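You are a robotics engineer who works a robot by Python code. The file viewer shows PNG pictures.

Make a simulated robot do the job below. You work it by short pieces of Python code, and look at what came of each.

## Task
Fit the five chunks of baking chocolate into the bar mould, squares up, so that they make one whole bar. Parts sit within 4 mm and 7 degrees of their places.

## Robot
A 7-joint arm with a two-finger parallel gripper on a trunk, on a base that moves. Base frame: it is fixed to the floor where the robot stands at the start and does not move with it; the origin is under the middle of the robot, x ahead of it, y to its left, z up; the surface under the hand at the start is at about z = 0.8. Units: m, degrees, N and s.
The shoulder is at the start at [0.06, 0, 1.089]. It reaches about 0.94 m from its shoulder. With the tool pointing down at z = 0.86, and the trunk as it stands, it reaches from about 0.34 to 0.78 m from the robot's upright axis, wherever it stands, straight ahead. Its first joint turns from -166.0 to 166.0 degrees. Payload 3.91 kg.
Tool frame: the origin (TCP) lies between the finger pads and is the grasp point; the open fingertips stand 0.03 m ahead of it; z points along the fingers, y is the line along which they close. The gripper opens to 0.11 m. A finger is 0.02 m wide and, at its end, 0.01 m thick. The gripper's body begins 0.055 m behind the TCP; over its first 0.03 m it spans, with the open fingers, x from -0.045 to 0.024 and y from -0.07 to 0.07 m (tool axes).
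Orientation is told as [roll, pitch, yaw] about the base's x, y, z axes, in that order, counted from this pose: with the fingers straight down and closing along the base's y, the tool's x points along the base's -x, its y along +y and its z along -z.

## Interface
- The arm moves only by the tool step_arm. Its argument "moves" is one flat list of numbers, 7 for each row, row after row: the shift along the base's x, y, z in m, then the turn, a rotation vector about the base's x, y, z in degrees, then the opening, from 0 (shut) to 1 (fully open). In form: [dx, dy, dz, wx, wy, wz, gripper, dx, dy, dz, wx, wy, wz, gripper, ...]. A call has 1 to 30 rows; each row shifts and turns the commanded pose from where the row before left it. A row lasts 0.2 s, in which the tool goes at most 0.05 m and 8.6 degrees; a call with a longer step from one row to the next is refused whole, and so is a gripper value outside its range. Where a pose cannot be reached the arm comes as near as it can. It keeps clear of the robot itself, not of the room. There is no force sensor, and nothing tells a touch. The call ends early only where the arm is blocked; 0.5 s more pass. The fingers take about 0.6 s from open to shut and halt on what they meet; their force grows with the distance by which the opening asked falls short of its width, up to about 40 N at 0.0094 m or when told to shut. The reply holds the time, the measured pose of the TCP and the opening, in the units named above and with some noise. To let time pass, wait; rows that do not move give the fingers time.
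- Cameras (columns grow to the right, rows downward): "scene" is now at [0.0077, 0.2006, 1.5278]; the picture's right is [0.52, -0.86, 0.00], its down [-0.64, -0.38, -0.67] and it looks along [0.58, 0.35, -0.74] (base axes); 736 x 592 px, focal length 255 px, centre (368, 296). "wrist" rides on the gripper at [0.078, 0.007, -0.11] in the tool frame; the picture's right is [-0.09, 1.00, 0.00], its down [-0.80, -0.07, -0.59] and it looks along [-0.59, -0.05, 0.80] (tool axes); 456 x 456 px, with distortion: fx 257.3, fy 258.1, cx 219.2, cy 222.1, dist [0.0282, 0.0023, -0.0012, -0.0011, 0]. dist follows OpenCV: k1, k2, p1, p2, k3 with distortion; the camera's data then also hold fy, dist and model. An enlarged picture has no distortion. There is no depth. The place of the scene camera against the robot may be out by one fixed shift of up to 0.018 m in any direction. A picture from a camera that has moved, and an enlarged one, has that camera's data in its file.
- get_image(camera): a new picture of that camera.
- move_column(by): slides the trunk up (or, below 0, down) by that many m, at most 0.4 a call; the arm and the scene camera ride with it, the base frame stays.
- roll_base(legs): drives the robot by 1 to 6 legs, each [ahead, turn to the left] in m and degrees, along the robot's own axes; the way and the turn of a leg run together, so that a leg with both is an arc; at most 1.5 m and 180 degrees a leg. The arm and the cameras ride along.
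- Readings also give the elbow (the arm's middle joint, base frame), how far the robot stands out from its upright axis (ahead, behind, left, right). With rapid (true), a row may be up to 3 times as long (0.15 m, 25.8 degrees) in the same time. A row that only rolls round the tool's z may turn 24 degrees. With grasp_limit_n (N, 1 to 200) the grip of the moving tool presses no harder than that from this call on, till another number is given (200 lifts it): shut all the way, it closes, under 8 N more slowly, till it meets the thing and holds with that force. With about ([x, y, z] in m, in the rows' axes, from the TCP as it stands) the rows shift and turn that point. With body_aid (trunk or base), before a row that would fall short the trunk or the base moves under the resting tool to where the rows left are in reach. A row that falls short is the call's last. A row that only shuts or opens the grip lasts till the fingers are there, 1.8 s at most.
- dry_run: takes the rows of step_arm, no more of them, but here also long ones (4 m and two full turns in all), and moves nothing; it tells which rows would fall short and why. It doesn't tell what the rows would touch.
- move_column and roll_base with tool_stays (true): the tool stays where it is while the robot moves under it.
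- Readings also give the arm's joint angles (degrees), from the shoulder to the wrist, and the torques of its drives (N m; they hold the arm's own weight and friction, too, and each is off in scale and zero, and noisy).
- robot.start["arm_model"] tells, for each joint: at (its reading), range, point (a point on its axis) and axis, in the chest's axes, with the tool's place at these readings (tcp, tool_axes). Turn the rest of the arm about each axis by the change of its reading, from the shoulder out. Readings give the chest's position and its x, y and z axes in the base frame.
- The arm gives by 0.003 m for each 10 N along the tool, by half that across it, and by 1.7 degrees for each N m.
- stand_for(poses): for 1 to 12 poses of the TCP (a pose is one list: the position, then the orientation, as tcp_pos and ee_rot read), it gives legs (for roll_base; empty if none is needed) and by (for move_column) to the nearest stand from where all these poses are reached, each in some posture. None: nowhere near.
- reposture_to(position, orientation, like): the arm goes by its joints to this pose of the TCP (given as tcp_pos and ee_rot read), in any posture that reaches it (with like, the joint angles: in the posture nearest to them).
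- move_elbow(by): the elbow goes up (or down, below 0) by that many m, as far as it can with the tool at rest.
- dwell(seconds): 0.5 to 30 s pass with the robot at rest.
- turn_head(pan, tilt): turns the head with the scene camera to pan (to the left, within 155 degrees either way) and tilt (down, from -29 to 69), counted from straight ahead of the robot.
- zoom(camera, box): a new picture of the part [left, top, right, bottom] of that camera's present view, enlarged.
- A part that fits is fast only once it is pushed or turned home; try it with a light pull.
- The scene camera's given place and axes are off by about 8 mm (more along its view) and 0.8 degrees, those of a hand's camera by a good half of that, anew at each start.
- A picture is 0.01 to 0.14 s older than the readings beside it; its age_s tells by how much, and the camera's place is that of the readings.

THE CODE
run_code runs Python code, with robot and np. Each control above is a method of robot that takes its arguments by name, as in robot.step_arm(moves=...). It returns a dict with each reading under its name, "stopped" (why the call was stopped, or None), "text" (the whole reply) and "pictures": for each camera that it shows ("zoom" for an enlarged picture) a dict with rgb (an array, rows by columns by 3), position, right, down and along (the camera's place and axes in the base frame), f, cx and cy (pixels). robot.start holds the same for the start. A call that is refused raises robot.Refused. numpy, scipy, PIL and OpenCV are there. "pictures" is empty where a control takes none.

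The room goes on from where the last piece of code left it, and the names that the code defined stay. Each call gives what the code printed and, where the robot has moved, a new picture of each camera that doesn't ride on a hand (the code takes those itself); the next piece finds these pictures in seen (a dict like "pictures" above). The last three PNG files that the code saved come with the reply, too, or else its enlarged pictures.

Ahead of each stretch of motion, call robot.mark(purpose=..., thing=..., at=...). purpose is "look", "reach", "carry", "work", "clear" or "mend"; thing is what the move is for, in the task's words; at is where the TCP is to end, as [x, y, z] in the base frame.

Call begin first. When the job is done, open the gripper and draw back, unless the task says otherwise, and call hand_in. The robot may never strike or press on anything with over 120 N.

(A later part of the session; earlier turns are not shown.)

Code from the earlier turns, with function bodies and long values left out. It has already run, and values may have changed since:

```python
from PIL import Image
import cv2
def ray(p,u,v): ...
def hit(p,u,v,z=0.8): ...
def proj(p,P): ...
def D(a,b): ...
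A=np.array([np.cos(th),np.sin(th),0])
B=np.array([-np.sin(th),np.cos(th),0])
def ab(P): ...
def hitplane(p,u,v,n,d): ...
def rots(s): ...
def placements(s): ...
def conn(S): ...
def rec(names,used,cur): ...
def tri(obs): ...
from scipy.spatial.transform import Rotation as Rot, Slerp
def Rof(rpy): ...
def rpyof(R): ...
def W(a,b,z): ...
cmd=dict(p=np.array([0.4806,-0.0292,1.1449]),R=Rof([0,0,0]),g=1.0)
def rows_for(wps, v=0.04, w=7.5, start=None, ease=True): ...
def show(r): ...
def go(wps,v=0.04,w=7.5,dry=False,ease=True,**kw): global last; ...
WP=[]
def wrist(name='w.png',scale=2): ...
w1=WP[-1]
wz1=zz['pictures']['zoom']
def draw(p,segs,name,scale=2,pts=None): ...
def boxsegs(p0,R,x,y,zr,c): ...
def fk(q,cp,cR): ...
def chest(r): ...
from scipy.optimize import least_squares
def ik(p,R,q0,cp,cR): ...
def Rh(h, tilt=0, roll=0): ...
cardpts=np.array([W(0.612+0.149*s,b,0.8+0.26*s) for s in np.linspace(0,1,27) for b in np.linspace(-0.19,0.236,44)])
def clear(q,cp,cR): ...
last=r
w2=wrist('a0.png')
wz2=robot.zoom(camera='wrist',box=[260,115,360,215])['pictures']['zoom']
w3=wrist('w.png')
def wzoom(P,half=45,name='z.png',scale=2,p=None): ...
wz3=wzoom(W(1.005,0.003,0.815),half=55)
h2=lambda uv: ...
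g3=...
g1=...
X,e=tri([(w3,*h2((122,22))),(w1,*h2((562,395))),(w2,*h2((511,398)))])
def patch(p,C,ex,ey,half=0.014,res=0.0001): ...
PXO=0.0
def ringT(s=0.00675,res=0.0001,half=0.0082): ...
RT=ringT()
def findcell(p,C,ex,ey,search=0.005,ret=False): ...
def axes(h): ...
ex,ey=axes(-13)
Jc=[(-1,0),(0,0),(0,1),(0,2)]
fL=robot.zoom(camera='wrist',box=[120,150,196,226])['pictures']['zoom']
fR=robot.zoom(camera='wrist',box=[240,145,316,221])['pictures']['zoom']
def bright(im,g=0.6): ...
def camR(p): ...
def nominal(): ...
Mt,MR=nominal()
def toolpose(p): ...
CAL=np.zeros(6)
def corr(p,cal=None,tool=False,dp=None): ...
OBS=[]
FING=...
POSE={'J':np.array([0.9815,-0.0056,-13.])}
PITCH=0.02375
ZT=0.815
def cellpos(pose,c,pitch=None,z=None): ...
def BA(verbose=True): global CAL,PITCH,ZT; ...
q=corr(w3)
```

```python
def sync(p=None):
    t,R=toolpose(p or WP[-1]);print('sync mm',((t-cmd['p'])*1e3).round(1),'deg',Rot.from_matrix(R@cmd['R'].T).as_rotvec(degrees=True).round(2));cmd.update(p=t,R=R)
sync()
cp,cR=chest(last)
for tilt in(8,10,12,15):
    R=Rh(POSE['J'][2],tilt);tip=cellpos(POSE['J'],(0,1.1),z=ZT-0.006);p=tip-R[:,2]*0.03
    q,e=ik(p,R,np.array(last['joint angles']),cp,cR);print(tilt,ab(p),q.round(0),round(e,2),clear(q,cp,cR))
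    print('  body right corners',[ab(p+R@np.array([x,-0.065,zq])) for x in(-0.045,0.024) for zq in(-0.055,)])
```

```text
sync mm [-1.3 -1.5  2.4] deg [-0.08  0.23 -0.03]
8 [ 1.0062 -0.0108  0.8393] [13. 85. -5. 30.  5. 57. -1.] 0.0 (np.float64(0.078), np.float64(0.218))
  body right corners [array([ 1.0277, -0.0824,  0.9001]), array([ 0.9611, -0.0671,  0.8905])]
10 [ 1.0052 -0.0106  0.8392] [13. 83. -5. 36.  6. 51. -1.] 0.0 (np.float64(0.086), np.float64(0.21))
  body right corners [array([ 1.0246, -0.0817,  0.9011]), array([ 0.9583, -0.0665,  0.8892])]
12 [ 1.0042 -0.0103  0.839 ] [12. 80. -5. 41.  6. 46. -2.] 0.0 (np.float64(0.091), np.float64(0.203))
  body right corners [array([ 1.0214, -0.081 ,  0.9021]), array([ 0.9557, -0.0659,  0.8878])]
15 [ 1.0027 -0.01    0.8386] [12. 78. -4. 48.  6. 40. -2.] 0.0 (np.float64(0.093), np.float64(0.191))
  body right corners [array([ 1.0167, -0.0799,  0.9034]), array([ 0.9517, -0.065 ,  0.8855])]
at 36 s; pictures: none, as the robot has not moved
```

```python
def grasp_pose(name,c,h_off,tilt,depth):
    R=Rh(POSE[name][2]+h_off,tilt);tip=cellpos(POSE[name],c,z=ZT-depth);return tip-R[:,2]*0.03,R
pJ,Rj=grasp_pose('J',(0,1.1),0,11,0.006)
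go([(pJ-Rj[:,2]*0.022,Rj,0.40)],v=0.03)
w4=wrist('w.png');sync()
print(clear(last['joint angles'],*chest(last)))
def observe(name,cellsl,p,search=0.003,thr=0.45,add=True):
    q=corr(p);ex,ey=axes(POSE[name][2]);n=0
    for c in cellsl:
        C=cellpos(POSE[name],c);u,v=proj(q,C)[0]
        if not(25<u<431 and 25<v<431): continue
        uv,mx,Cn=findcell(q,C,ex,ey,search=search)
        print('  ',name,c,round(mx,2),(np.array([(Cn-C)@ex,(Cn-C)@ey])*1e3).round(2))
        if mx>thr and add: OBS.append((p,name,c,uv));n+=1
    return n
wz4=wzoom(cellpos(POSE['J'],(-0.4,0.9)),half=76)
observe('J',Jc,wz4);BA()
```

```text
t 37.7 stopped None tcp [0.9735, 0.2454, 0.8597] ab [ 1.0039 -0.0097  0.8597] rot [0.2, -11.3, 1.6] open 0.0443
  err mm [ 3.2  0.7 -1. ] cmd rot [ -0.  -11.    1.8] q [12.4, 78.0, -4.4, 42.6, 5.6, 48.3, -1.5] elbow [0.6536 0.0746 1.2043] trunk [-0.608, 0.002]
sync mm [ 2.4  1.8 -0.7] deg [ 0.15 -0.24 -0.1 ]
(np.float64(0.106), np.float64(0.203))
   J (-1, 0) 0.07 [-0.83  0.4 ]
   J (0, 0) 0.07 [ 1.6 -3. ]
   J (0, 1) 0.08 [-1.74 -0.79]
   J (0, 2) 0.09 [-1.6 -3. ]
cal mm [-4.88  2.36 -2.37] sd [0.89 0.49 1.21] deg [ 0.43  0.47 -0.13] sd [0.14 0.18 0.16]
pitch,zt,hw,po,tz [ 23.93 815.62   9.47   0.9   30.09] [0.23 2.93 0.14 0.31 0.5 ]
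{'J': array([  0.9846,  -0.0059, -12.9092])}
rms cells 0.0843401446014905 fingers [ 0.6  0.7  0.1 -1.  -1.3  0.2  1.5 -1.5  0.1  1.8]
dp 0.2265514502814234 0.02962352693742016
at 38 s; pictures: scene, w.png, z.png
```

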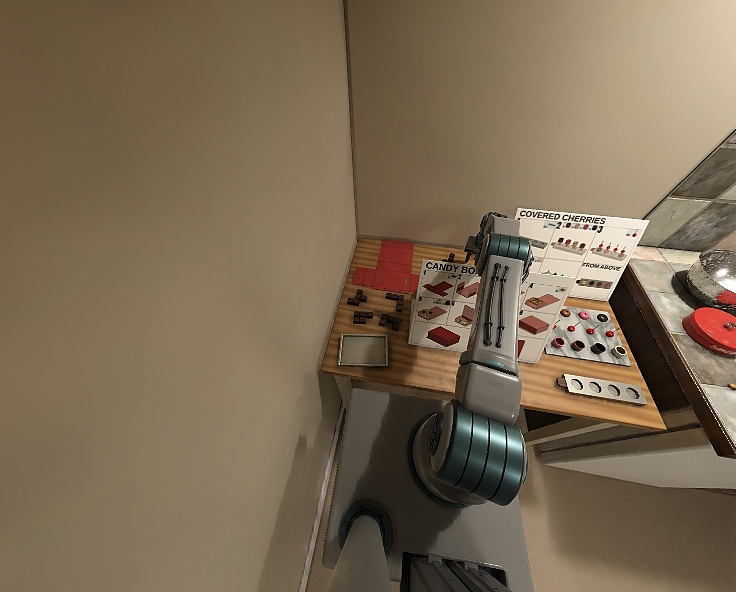

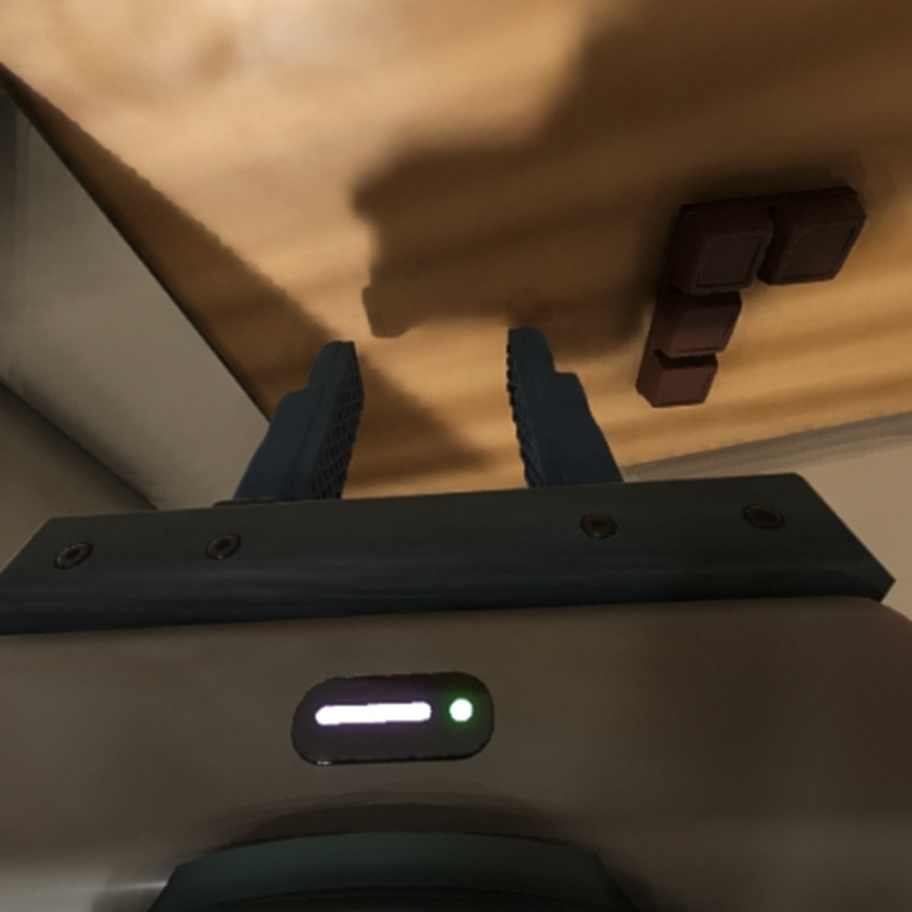

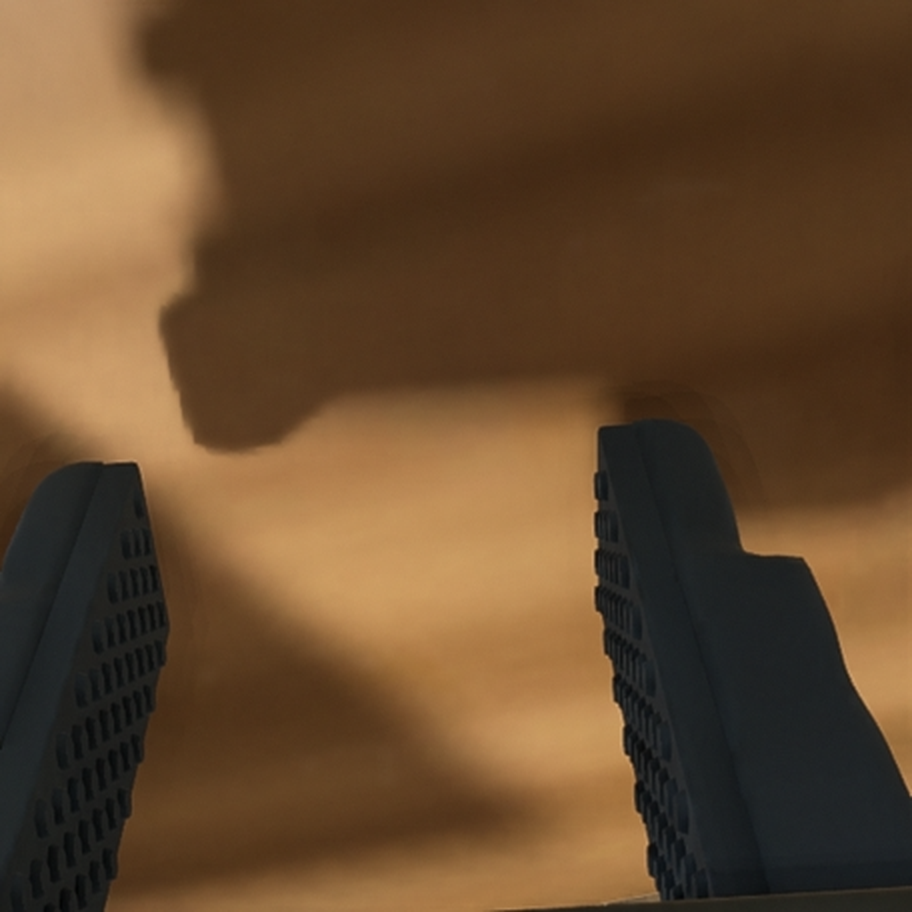

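```python
q=corr(w4)
print('card foot',[ab(hit(q,*h2(uv),0.8)) for uv in[(0,63),(268,418)]],'back edge',ab(hit(q,*h2((910,412)),0.8)))
P=[hit(q,*h2(uv),ZT) for uv in[(810,250),(728,262),(700,330),(685,385)]];print([ab(x) for x in P])
old=POSE['J'].copy();POSE['J0']=old
OBS=[(p,'J0' if n=='J' else n,c,uv) for p,n,c,uv in OBS]
d=ab(P[3]-P[1]);POSE['J']=np.array([*ab(P[1])[:2],np.degrees(np.arctan2(d[1],d[0]))])
wz4=wzoom(cellpos(POSE['J'],(-0.4,0.6)),half=70)
observe('J',Jc,wz4,search=0.004,thr=0.35);BA()
zz=robot.zoom(camera='scene',box=[320,225,500,375]);Image.fromarray(zz['pictures']['zoom']['rgb']).save('a1.png')
```

```text
card foot [array([ 0.9132, -0.0876,  0.8   ]), array([ 1.037 , -0.0918,  0.8   ])] back edge [1.1199 0.1634 0.8   ]
[array([1.0161, 0.1015, 0.8156]), array([1.0123, 0.0799, 0.8156]), array([1.0347, 0.0734, 0.8156]), array([1.058 , 0.0695, 0.8156])]
   J (-1, 0) 0.48 [-0.36  0.25]
   J (0, 0) 0.56 [-0.2   0.31]
   J (0, 1) 0.46 [-0.13  0.44]
   J (0, 2) 0.5 [-0.19  0.55]
cal mm [-4.6   2.43 -2.38] sd [0.75 0.48 1.18] deg [ 0.45  0.38 -0.13] sd [0.13 0.12 0.16]
pitch,zt,hw,po,tz [ 23.82 817.27   9.48   0.92  30.08] [0.15 1.46 0.14 0.3  0.5 ]
{'J': array([  1.0115,   0.0793, -12.7452]), 'J0': array([  0.9841,  -0.0057, -12.9067])}
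rms cells 0.11158480969383479 fingers [ 0.5  0.6  0.1 -1.1 -1.2  0.3  1.5 -1.4 -0.   1.9]
dp 0.2526193353309143 0.03305422770158952
at 38 s; pictures: z.png, a1.png
```

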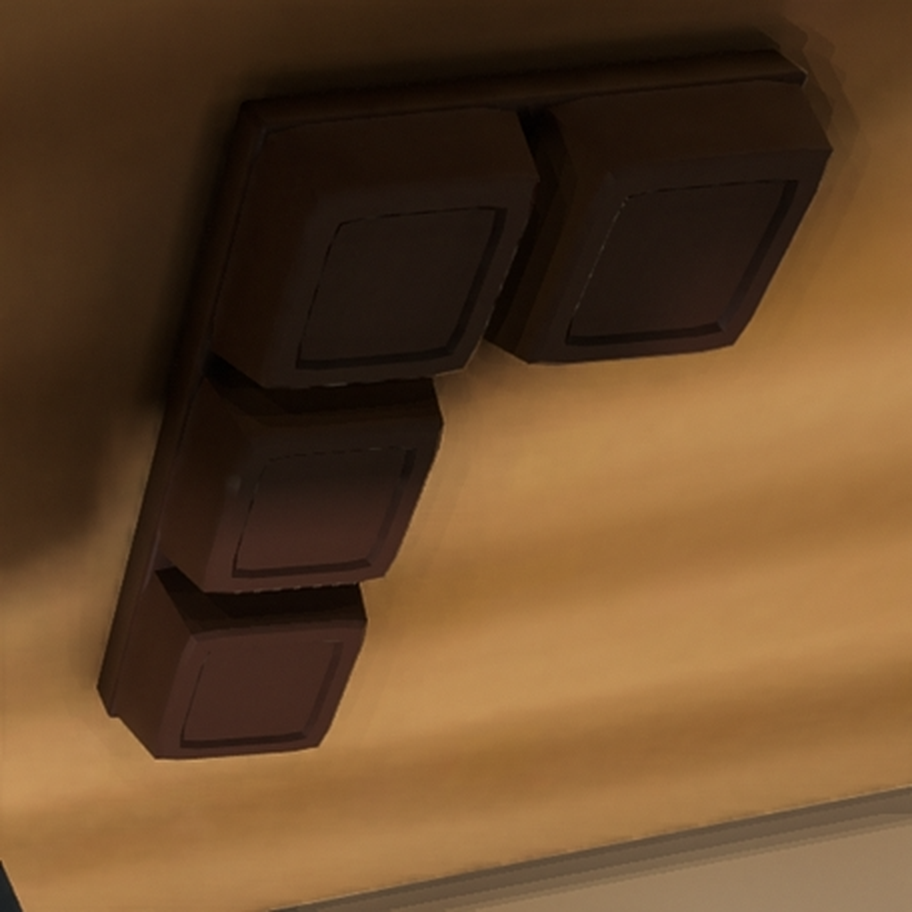

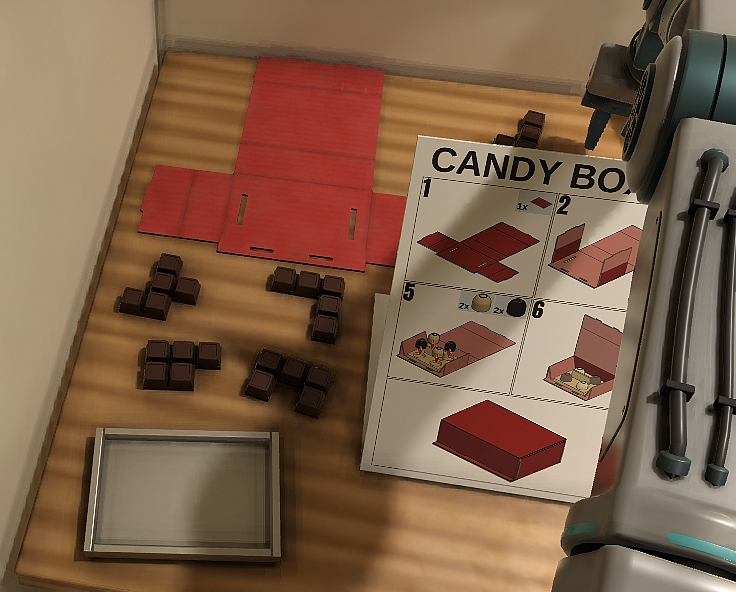

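```python
cp,cR=chest(last)
for tilt in(11,13,15,17):
    p,R=grasp_pose('J',(0,1.1),0,tilt,0.006)
    q,e=ik(p,R,np.array(last['joint angles']),cp,cR);print(tilt,ab(p),q.round(0),round(e,2),clear(q,cp,cR))
print(last['joint torques'])
```

```text
11 [1.0314 0.0748 0.8407] [ 6. 86. -6. 28.  5. 55.  7.] 0.0 (np.float64(0.08), np.float64(0.233))
13 [1.0304 0.075  0.8405] [ 5. 83. -6. 35.  5. 49.  6.] 0.0 (np.float64(0.089), np.float64(0.225))
15 [1.0294 0.0752 0.8402] [ 5. 81. -6. 40.  5. 44.  6.] 0.0 (np.float64(0.094), np.float64(0.218))
17 [1.0285 0.0754 0.84  ] [ 4. 79. -6. 45.  6. 40.  6.] 0.0 (np.float64(0.097), np.float64(0.21))
[0.33, -26.54, -1.45, -7.46, -0.04, -0.2, -0.17]
at 38 s; pictures: none, as the robot has not moved
```

```python
pJ,Rj=grasp_pose('J',(0,1.1),0,13,0.006)
robot.mark(purpose='mend',thing='L-shaped chunk of chocolate, found at a new spot',at=pJ.tolist())
pre=pJ-Rj[:,2]*0.02
go([((cmd['p']+pre)/2+[0,0,0.008],Rj,0.40),(pre,Rj,0.40)],v=0.03)
w5=wrist('w.png');sync()
print(clear(last['joint angles'],*chest(last)))
wz5=wzoom(cellpos(POSE['J'],(-0.4,0.9)),half=76)
observe('J',Jc,wz5,thr=0.38);BA()
```

```text
t 39.0 stopped None tcp [0.9725, 0.3337, 0.8605] ab [1.0253 0.076  0.8605] rot [0.1, -13.2, 2.0] open 0.0443
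  err mm [-0.7 -0.2  0.5] cmd rot [  0. -13.   2.] q [4.7, 78.7, -5.9, 41.4, 5.1, 47.0, 6.1] elbow [0.6604 0.1241 1.2022] trunk [-0.608, 0.002]
sync mm [-0.   1.  -0.7] deg [-0.04 -0.17  0.  ]
(np.float64(0.109), np.float64(0.218))
   J (-1, 0) 0.73 [-0.59  0.81]
   J (0, 0) 0.72 [-0.84  0.89]
   J (0, 1) 0.64 [-0.84  0.7 ]
   J (0, 2) 0.63 [-0.84  0.53]
cal mm [-4.25  2.78 -3.28] sd [0.73 0.45 1.13] deg [ 0.53  0.41 -0.02] sd [0.12 0.11 0.14]
pitch,zt,hw,po,tz [ 23.92 816.94   9.53   1.13  30.04] [0.09 1.13 0.14 0.29 0.5 ]
{'J': array([  1.0121,   0.0799, -12.8513]), 'J0': array([  0.9837,  -0.0057, -13.0256])}
rms cells 0.2089910424875361 fingers [ 0.5  1.2  0.3 -0.8 -0.6  0.1  0.8 -1.7 -0.3  1.5]
dp 0.31165999896706115 0.028798574364154183
at 39 s; pictures: scene, w.png, z.png
```

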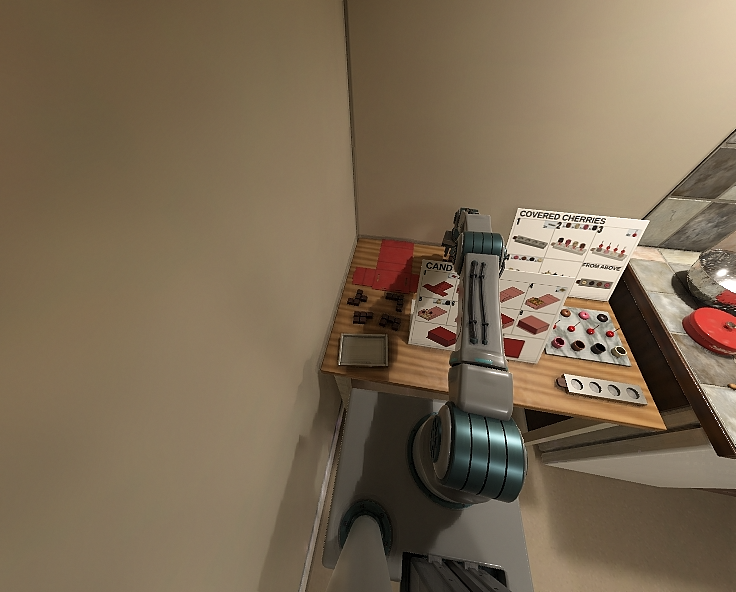

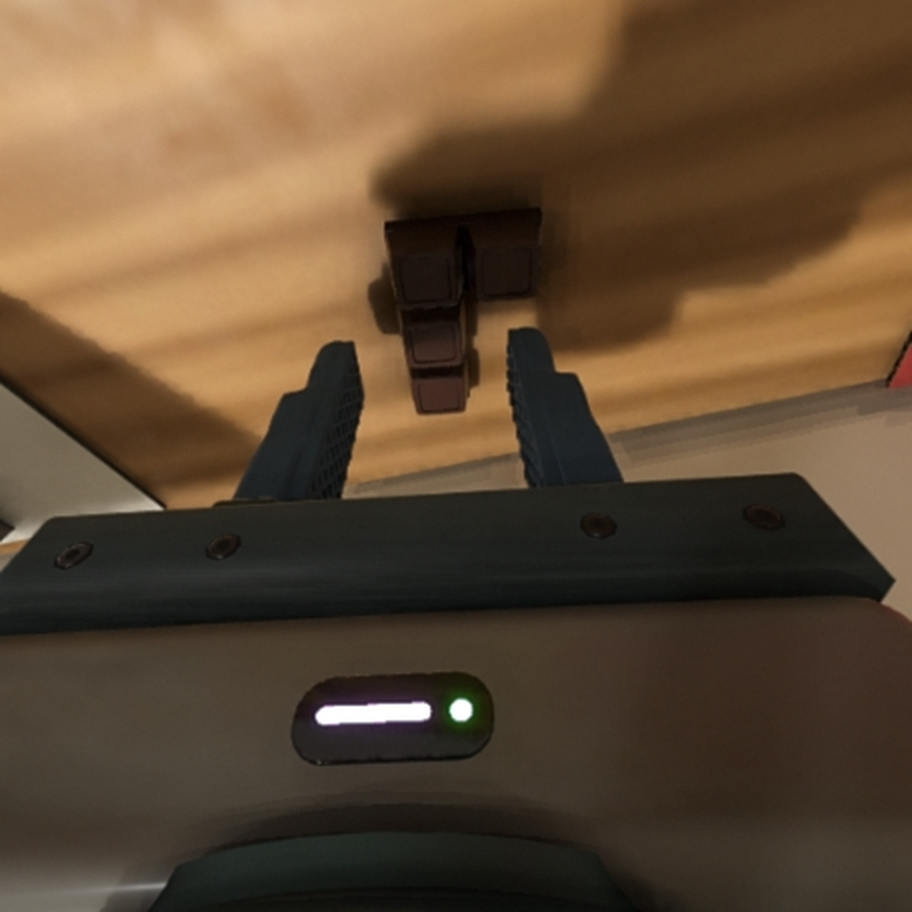

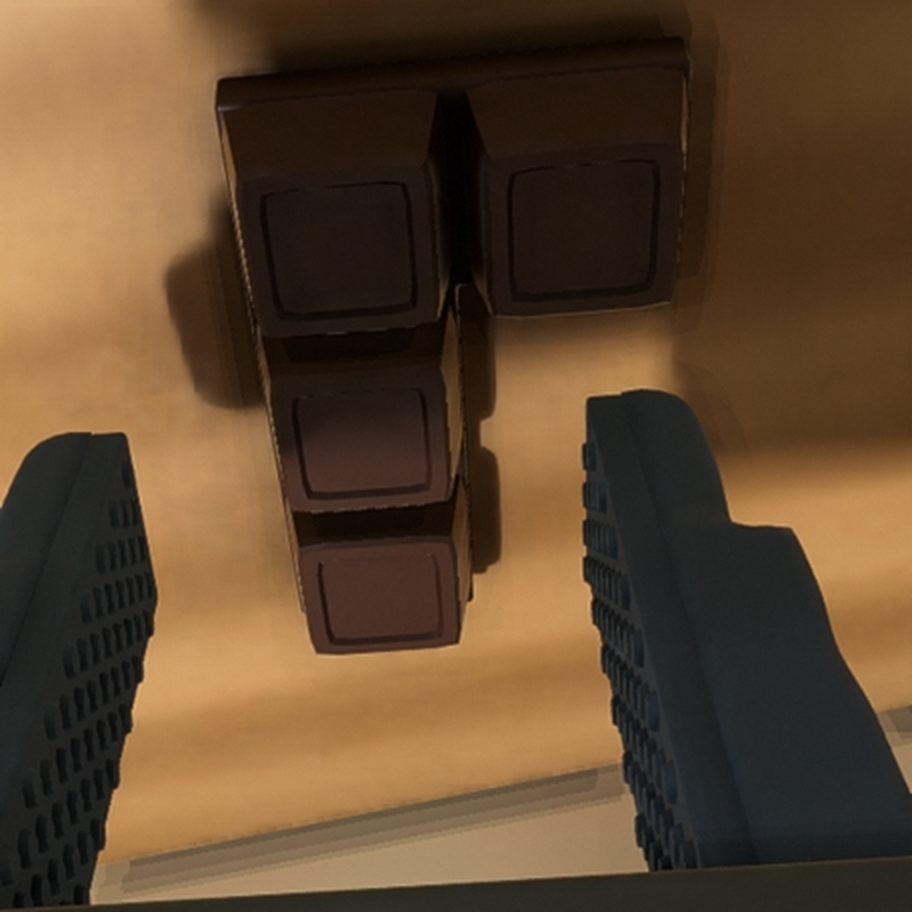

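```python
pJ,Rj=grasp_pose('J',(0,1.1),0,13,0.006)
robot.mark(purpose='reach',thing='L-shaped chunk of chocolate',at=pJ.tolist())
go([(pJ,Rj,0.32)],v=0.012)
def grip(g,**kw):
    global last
    r=robot.step_arm(moves=[0,0,0,0,0,0,g],**kw);last=r;cmd['g']=g;show(r);return r
grip(0.0,grasp_limit_n=15)
w6=wrist('w.png');t,R=toolpose(w6);print((t-cmd['p'])*1e3)
wz6=wzoom(cellpos(POSE['J'],(-0.4,0.9)),half=70)
observe('J',Jc,wz6,add=False)
```

```text
t 40.7 stopped None tcp [0.98, 0.333, 0.8395] ab [1.0324 0.0734 0.8395] rot [0.1, -13.2, 2.0] open 0.0353
  err mm [ 1.7 -1.7 -0.7] cmd rot [  0.  -13.    1.8] q [5.2, 83.3, -5.9, 34.6, 5.1, 49.1, 6.2] elbow [0.6622 0.1219 1.1708] trunk [-0.608, 0.002]
t 42.4 stopped None tcp [0.9795, 0.3328, 0.8394] ab [1.0319 0.0734 0.8394] rot [0.0, -13.1, 2.0] open 0.0199
  err mm [ 1.2 -1.9 -0.8] cmd rot [  0.  -13.    1.8] q [5.2, 83.3, -5.9, 34.6, 5.1, 49.2, 6.3] elbow [0.6622 0.1219 1.1708] trunk [-0.608, 0.002]
[ 1.0047 -1.8608 -0.203 ]
   J (-1, 0) 0.65 [ 1.93 -0.35]
   J (0, 0) 0.69 [ 1.78 -0.27]
   J (0, 1) 0.6 [ 1.72 -0.33]
   J (0, 2) 0.58 [ 1.66 -0.48]
at 42 s; pictures: scene, w.png, z.png
```

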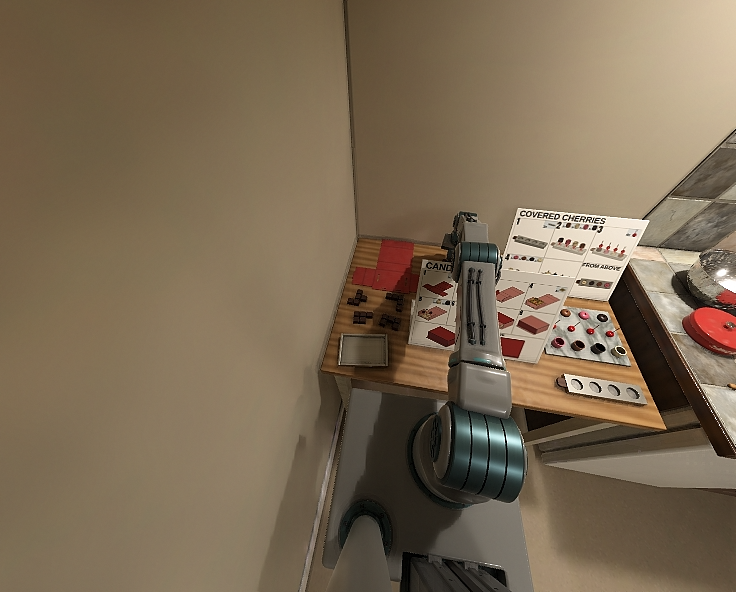

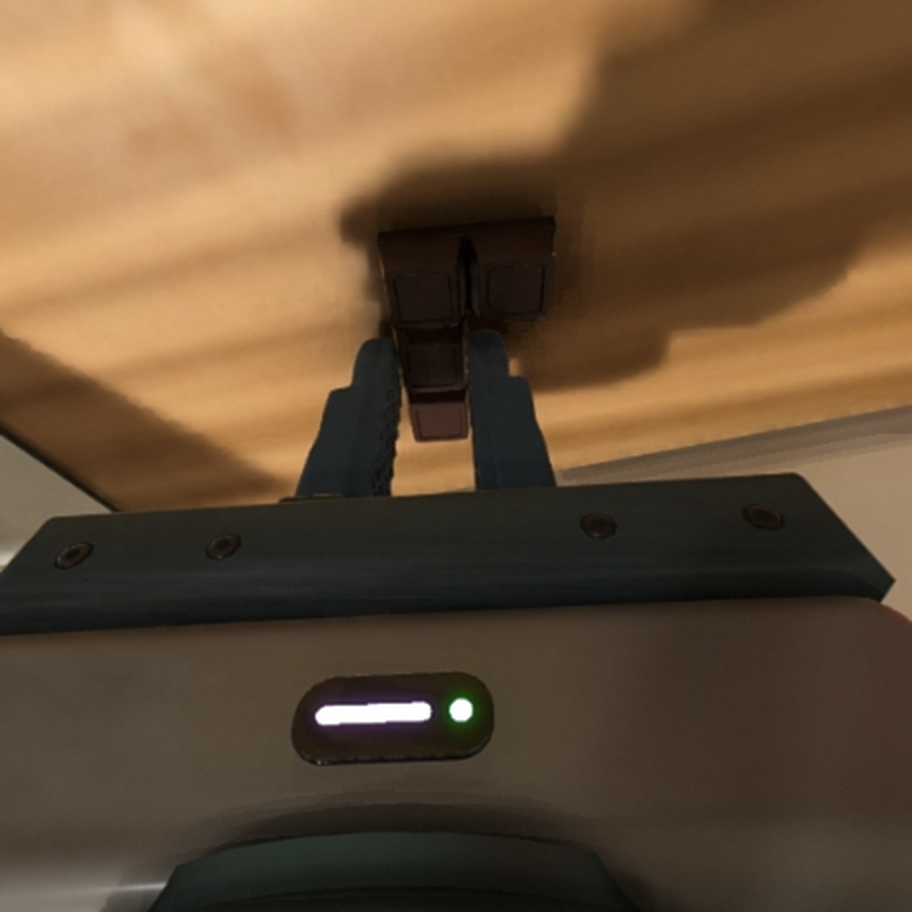

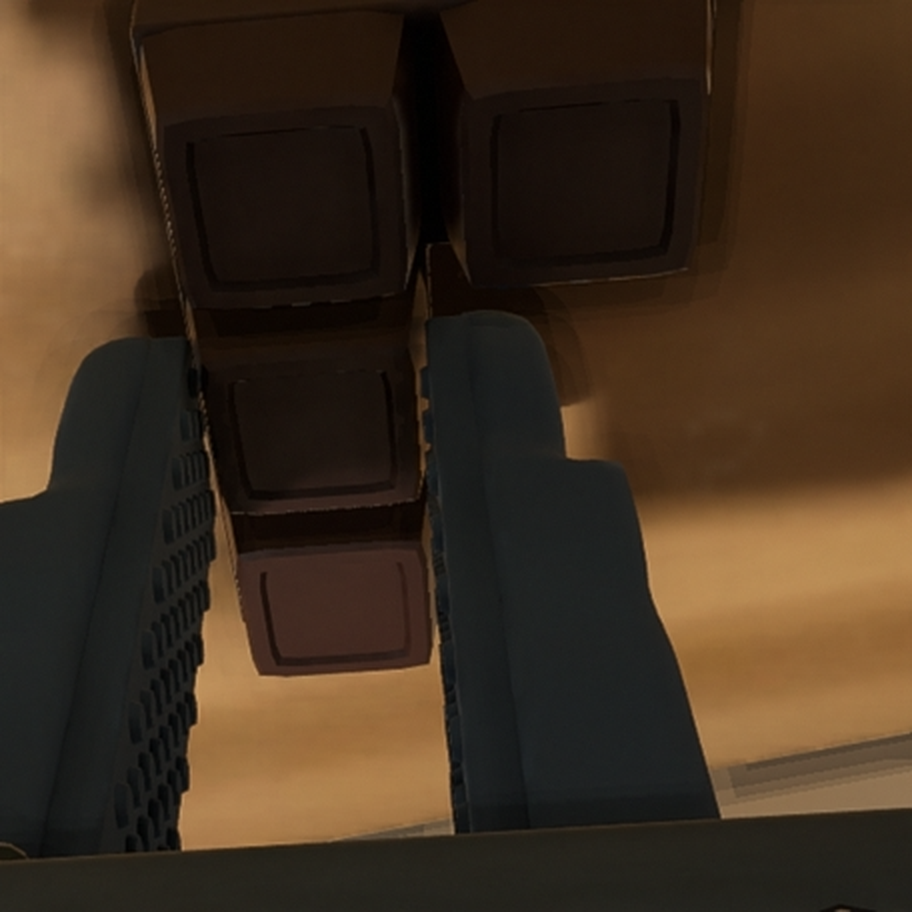

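```python
from scipy.interpolate import PchipInterpolator
def rows_for(wps,v=0.04,w=7.5,start=None,ease=True):
    s=start or cmd
    P=[s['p']]+[np.array(x[0]) for x in wps];Rs=[s['R']]+[x[1] for x in wps];G=[s['g']]+[x[2] for x in wps]
    T=[0]
    for i in range(1,len(P)):
        ang=np.degrees(Rot.from_matrix(Rs[i]@Rs[i-1].T).magnitude())
        vi=wps[i-1][3] if len(wps[i-1])>3 else v
        T.append(T[-1]+max(np.linalg.norm(P[i]-P[i-1])/vi,ang/w,1e-3))
    T=np.array(T);sl=Slerp(T,Rot.from_matrix(Rs));fp=PchipInterpolator(T,np.array(P))
    n=max(int(np.ceil(T[-1]+(1.0 if ease else 0)-1e-9)),1)
    while True:
        wt=np.ones(n)
        if ease and n>=3: wt[0]=wt[-1]=0.5
        ts=np.minimum(np.cumsum(wt)/wt.sum()*T[-1],T[-1])
        rows=[];p0=P[0];r0=Rs[0]
        for t in ts:
            p=fp(t);r=sl(t).as_matrix();g=np.interp(t,T,G)
            rows.append(list(p-p0)+list(Rot.from_matrix(r@r0.T).as_rotvec(degrees=True))+[float(np.clip(g,0,1))]);p0,r0=p,r
        a=np.array(rows)
        if np.linalg.norm(a[:,:3],axis=1).max()<0.049 and np.linalg.norm(a[:,3:6],axis=1).max()<8.5: break
        n+=1
    return rows,dict(p=P[-1],R=Rs[-1],g=G[-1])
bodypts=np.array([[x,y,zq] for x in(-0.045,-0.01,0.024) for y in np.linspace(-0.068,0.068,7) for zq in(-0.055,-0.09)]+[[x,y,zq] for x in(0.06,0.1) for y in(-0.02,0.034) for zq in(-0.095,-0.14)]+[[0,0,0.045]])
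def check(wps,**kw):
    rows,_=rows_for(wps,**kw);p=cmd['p'].copy();R=cmd['R'];q=np.array(last['joint angles']);cp,cR=chest(last);out=[]
    for r in rows:
        p=p+r[:3];R=Rot.from_rotvec(r[3:6],degrees=True).as_matrix()@R
        q,e=ik(p,R,q,cp,cR);X=p+bodypts@R.T
        out.append([*ab(p),*clear(q,cp,cR),np.linalg.norm(X[:,None]-cardpts[None],axis=2).min(),0.515-(X@B).max(),(X@A).min(),e,q[6]])
    print('a b z | forearm wrist body wall minA ikerr j7');print(np.array(out).round(3))
    print(len(rows),robot.dry_run(moves=[float(x) for r in rows[:30] for x in r])['text'])
MP=np.array([0.557,0.379,8.2])
def mcell(x,y,z=0.82):
    ex,ey=axes(MP[2]);return W(MP[0],MP[1],z)+0.024*((x-2.5)*ex+(y-1.5)*ey)
Rm=Rh(MP[2]+90,13);pm=mcell(3.9,3,0.82-0.006)-Rm[:,2]*0.03
wps=[(cmd['p']+[0,0,0.04]-A*0.004,Rh(-13,13),0,0.02),(W(0.97,0.22,0.97),Rh(3,13),0),(W(0.85,0.36,0.99),Rh(18,13),0),(W(0.68,0.38,0.98),Rh(48,13),0),(pm+[0,0,0.10],Rm,0)]
np.set_printoptions(linewidth=200)
check(wps)
```

```text
a b z | forearm wrist body wall minA ikerr j7
[[  1.031   0.075   0.85    0.097   0.225   0.169   0.364   0.901   0.      6.481]
 [  1.029   0.075   0.869   0.113   0.223   0.158   0.364   0.899   0.      6.368]
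 [  1.026   0.078   0.888   0.13    0.221   0.146   0.362   0.895   0.      4.927]
 [  1.018   0.099   0.911   0.15    0.217   0.131   0.343   0.887   0.      2.794]
 [  1.006   0.134   0.934   0.167   0.21    0.115   0.31    0.876   0.      2.053]
 [  0.991   0.175   0.954   0.179   0.2     0.101   0.271   0.862   0.      2.046]
 [  0.974   0.212   0.968   0.184   0.187   0.086   0.234   0.844   0.      1.99 ]
 [  0.956   0.244   0.975   0.181   0.171   0.075   0.201   0.825   0.      1.868]
 [  0.935   0.279   0.981   0.178   0.157   0.061   0.164   0.803   0.      2.406]
 [  0.911   0.313   0.986   0.177   0.149   0.051   0.129   0.778   0.      3.149]
 [  0.884   0.342   0.989   0.177   0.145   0.058   0.099   0.75    0.      3.651]
 [  0.853   0.359   0.99    0.176   0.139   0.069   0.081   0.72    0.      3.45 ]
 [  0.815   0.368   0.989   0.172   0.13    0.067   0.073   0.683   0.     -0.305]
 [  0.77    0.374   0.987   0.174   0.13    0.059   0.066   0.642   0.     -3.826]
 [  0.727   0.379   0.985   0.183   0.141   0.067   0.063   0.604   0.     -7.199]
 [  0.692   0.38    0.982   0.194   0.153   0.075   0.064   0.576   0.    -10.993]
 [  0.672   0.379   0.979   0.198   0.159   0.08    0.069   0.565   0.    -15.953]
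 [  0.655   0.376   0.975   0.201   0.162   0.084   0.076   0.559   0.    -21.249]
 [  0.64    0.373   0.97    0.202   0.165   0.088   0.085   0.556   0.    -26.441]
 [  0.626   0.369   0.965   0.202   0.167   0.091   0.096   0.548   0.    -31.567]
 [  0.615   0.363   0.96    0.201   0.166   0.094   0.109   0.54    0.    -36.688]
 [  0.606   0.357   0.953   0.197   0.164   0.095   0.124   0.536   0.    -41.886]
 [  0.6     0.349   0.947   0.191   0.158   0.093   0.13    0.53    0.    -47.258]
 [  0.598   0.344   0.943   0.187   0.155   0.086   0.13    0.527   0.    -50.034]]
24 every row is in reach
at 42 s; pictures: scene
```

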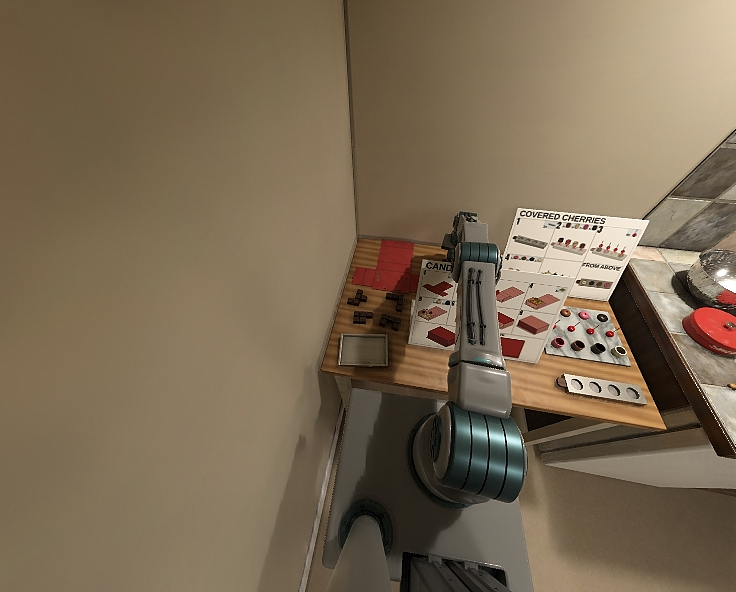

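```python
SH={'J':Jc}
def fit_held(name,p,T0,search=0.002,thr=0.35,verbose=True,fix_tilt=False,iters=2):
    # T0=(o,R): chunk frame (x,y in plane, z up, origin on top face of cell 0,0) in tool frame
    q=corr(p,tool=True);o,R=T0
    for it in range(iters):
        obs=[]
        for c in SH[name]:
            C=o+R@np.array([c[0],c[1],0])*0.024;u,v=proj(q,C)[0]
            if not(20<u<436 and 20<v<436): continue
            uv,mx,Cn=findcell(q,C,R[:,0],R[:,1],search=search)
            if mx>thr: obs.append((c,uv,mx))
        def f(x):
            Rn=R@Rot.from_rotvec(x[3:]).as_matrix()
            r=[(proj(q,o+x[:3]+Rn@np.array([c[0],c[1],0])*0.024)[0]-uv)/0.5 for c,uv,_ in obs]
            return np.r_[np.ravel(r),x[:3]/0.004,x[3:5]/np.radians(0.3 if fix_tilt else 3),x[5]/np.radians(4)]
        s=least_squares(f,np.zeros(6),x_scale=1e-3);o=o+s.x[:3];R=R@Rot.from_rotvec(s.x[3:]).as_matrix()
    if verbose: print('held',name,'cells',[(c,round(m,2)) for c,_,m in obs],'rms',np.sqrt(np.mean(s.fun[:2*len(obs)]**2)).round(2)*0.5,'o',(o*1e3).round(2),'shift',((o-T0[0])*1e3).round(2),'rot',Rot.from_matrix(T0[1].T@R).as_rotvec(degrees=True).round(2))
    return o,R
def world2tool(name,p):
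    t,R=toolpose(p);ex,ey=axes(POSE[name][2]);return R.T@(cellpos(POSE[name],(0,0))-t),R.T@np.stack([ex,ey,[0,0,1]],1)
H0=fit_held('J',wz6,world2tool('J',wz6),search=0.003)
robot.mark(purpose='carry',thing='L-shaped chunk of chocolate',at=pm.tolist())
go(wps[:1])
w7=wrist('w.png')
def hzoom(name,H,half=70,nm='z.png'):
    t,R=toolpose(WP[-1]);c=np.mean(SH[name],0);C=t+R@(H[0]+H[1]@np.array([c[0],c[1],0])*0.024)
    return wzoom(C,half=half,name=nm,p=dict(corr(WP[-1])))
wz7=hzoom('J',H0)
H1=fit_held('J',wz7,H0,search=0.003)
```

```text
held J cells [((-1, 0), 0.58), ((0, 0), 0.62), ((0, 1), 0.53), ((0, 2), 0.53)] rms 0.08 o [24.99  0.08 18.92] shift [-0.18 -1.86  1.13] rot [ 0.12 -0.17  0.14]
t 43.7 stopped None tcp [0.9743, 0.3333, 0.8793] ab [1.027  0.0752 0.8793] rot [-0.1, -12.6, 2.2] open 0.0199
  err mm [-0.1 -0.4 -0.9] cmd rot [  0.  -13.    1.7] q [4.8, 77.3, -6.0, 40.7, 4.9, 49.6, 6.1] elbow [0.659  0.1247 1.2115] trunk [-0.608, 0.002]
held J cells [((-1, 0), 0.61), ((0, 0), 0.62), ((0, 1), 0.54), ((0, 2), 0.54)] rms 0.085 o [25.09  0.08 18.72] shift [ 0.1  0.  -0.2] rot [-0.07  0.01  0.03]
at 44 s; pictures: scene, w.png, z.png
```

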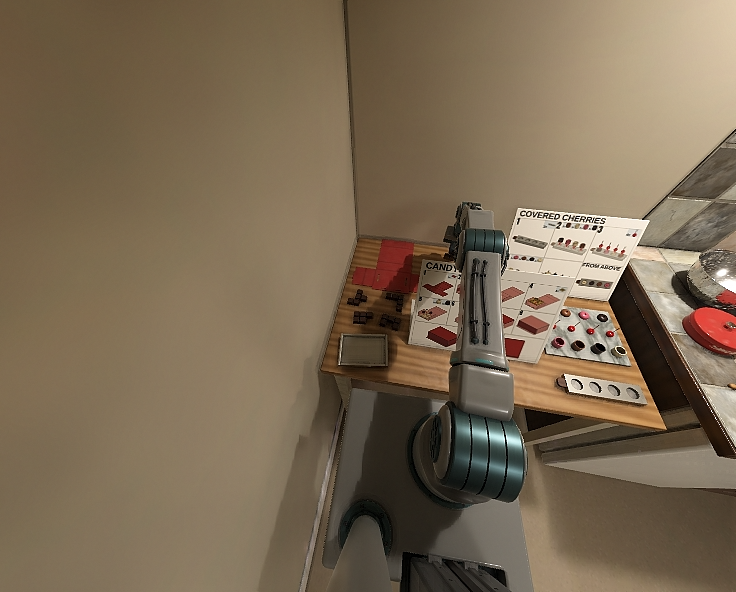

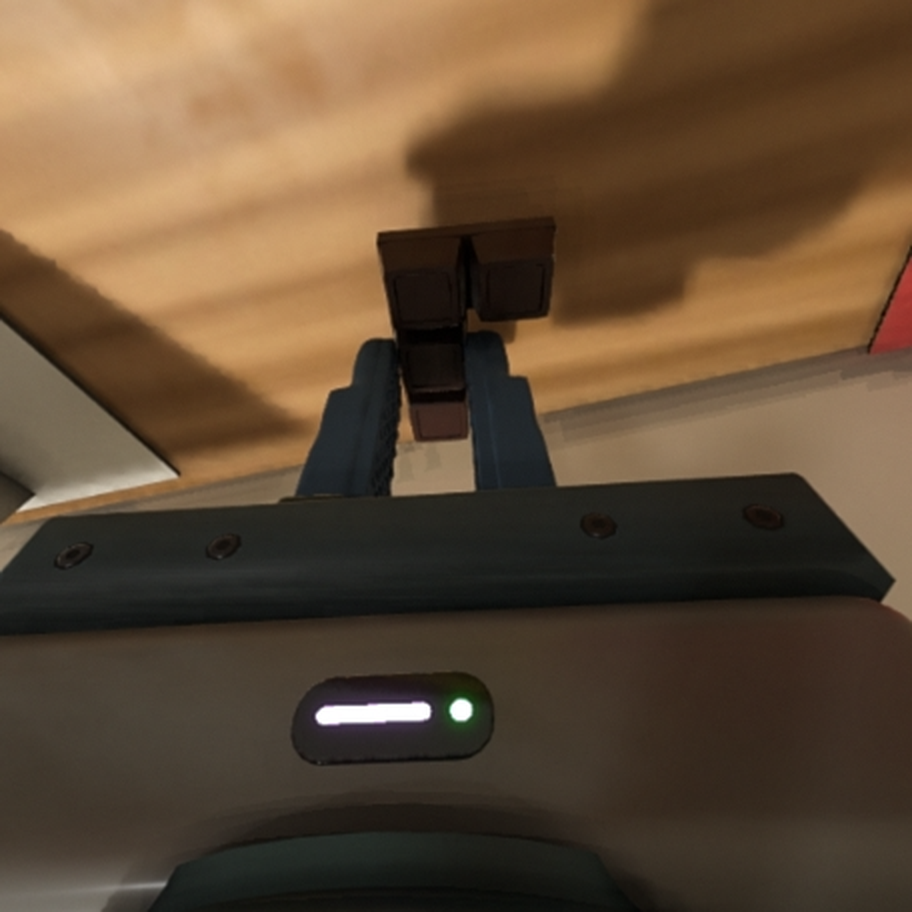

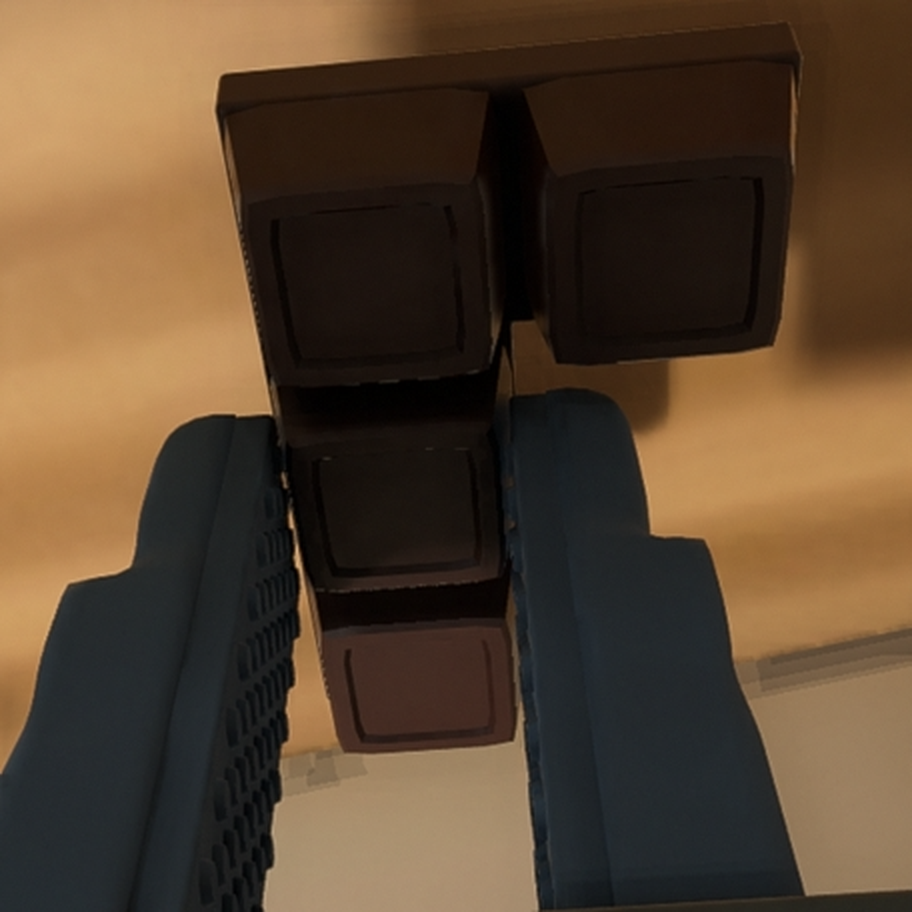

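```python
go(wps[1:])
w8=wrist('w.png');t,R=toolpose(w8);print((t-cmd['p'])*1e3)
wz8=hzoom('J',H1,nm=None)
H2=fit_held('J',wz8,H1,search=0.003)
mz8=wzoom(mcell(2.5,1.5,0.81),half=115,name='a0.png',p=corr(w8))
cz8=wzoom(W(0.73,0.38,0.81),half=115,name='a1.png',p=corr(w8))
```

```text
t 48.6 stopped None tcp [0.4917, 0.4821, 0.9437] ab [0.5979 0.3415 0.9437] rot [0.0, -12.8, 113.3] open 0.0202
  err mm [ 0.2 -2.7  0.5] cmd rot [  0.  -13.  112.9] q [6.0, 35.3, 32.7, 133.8, -25.3, 13.4, -51.2] elbow [0.5274 0.1514 1.4564] trunk [-0.608, 0.002]
[ 0.0283 -3.0598  1.4182]
held J cells [((-1, 0), 0.52), ((0, 0), 0.47), ((0, 2), 0.48)] rms 0.01 o [25.19  0.09 19.1 ] shift [0.1  0.01 0.38] rot [ 0.4   0.23 -0.03]
at 49 s; pictures: scene, w.png, a0.png, a1.png
```

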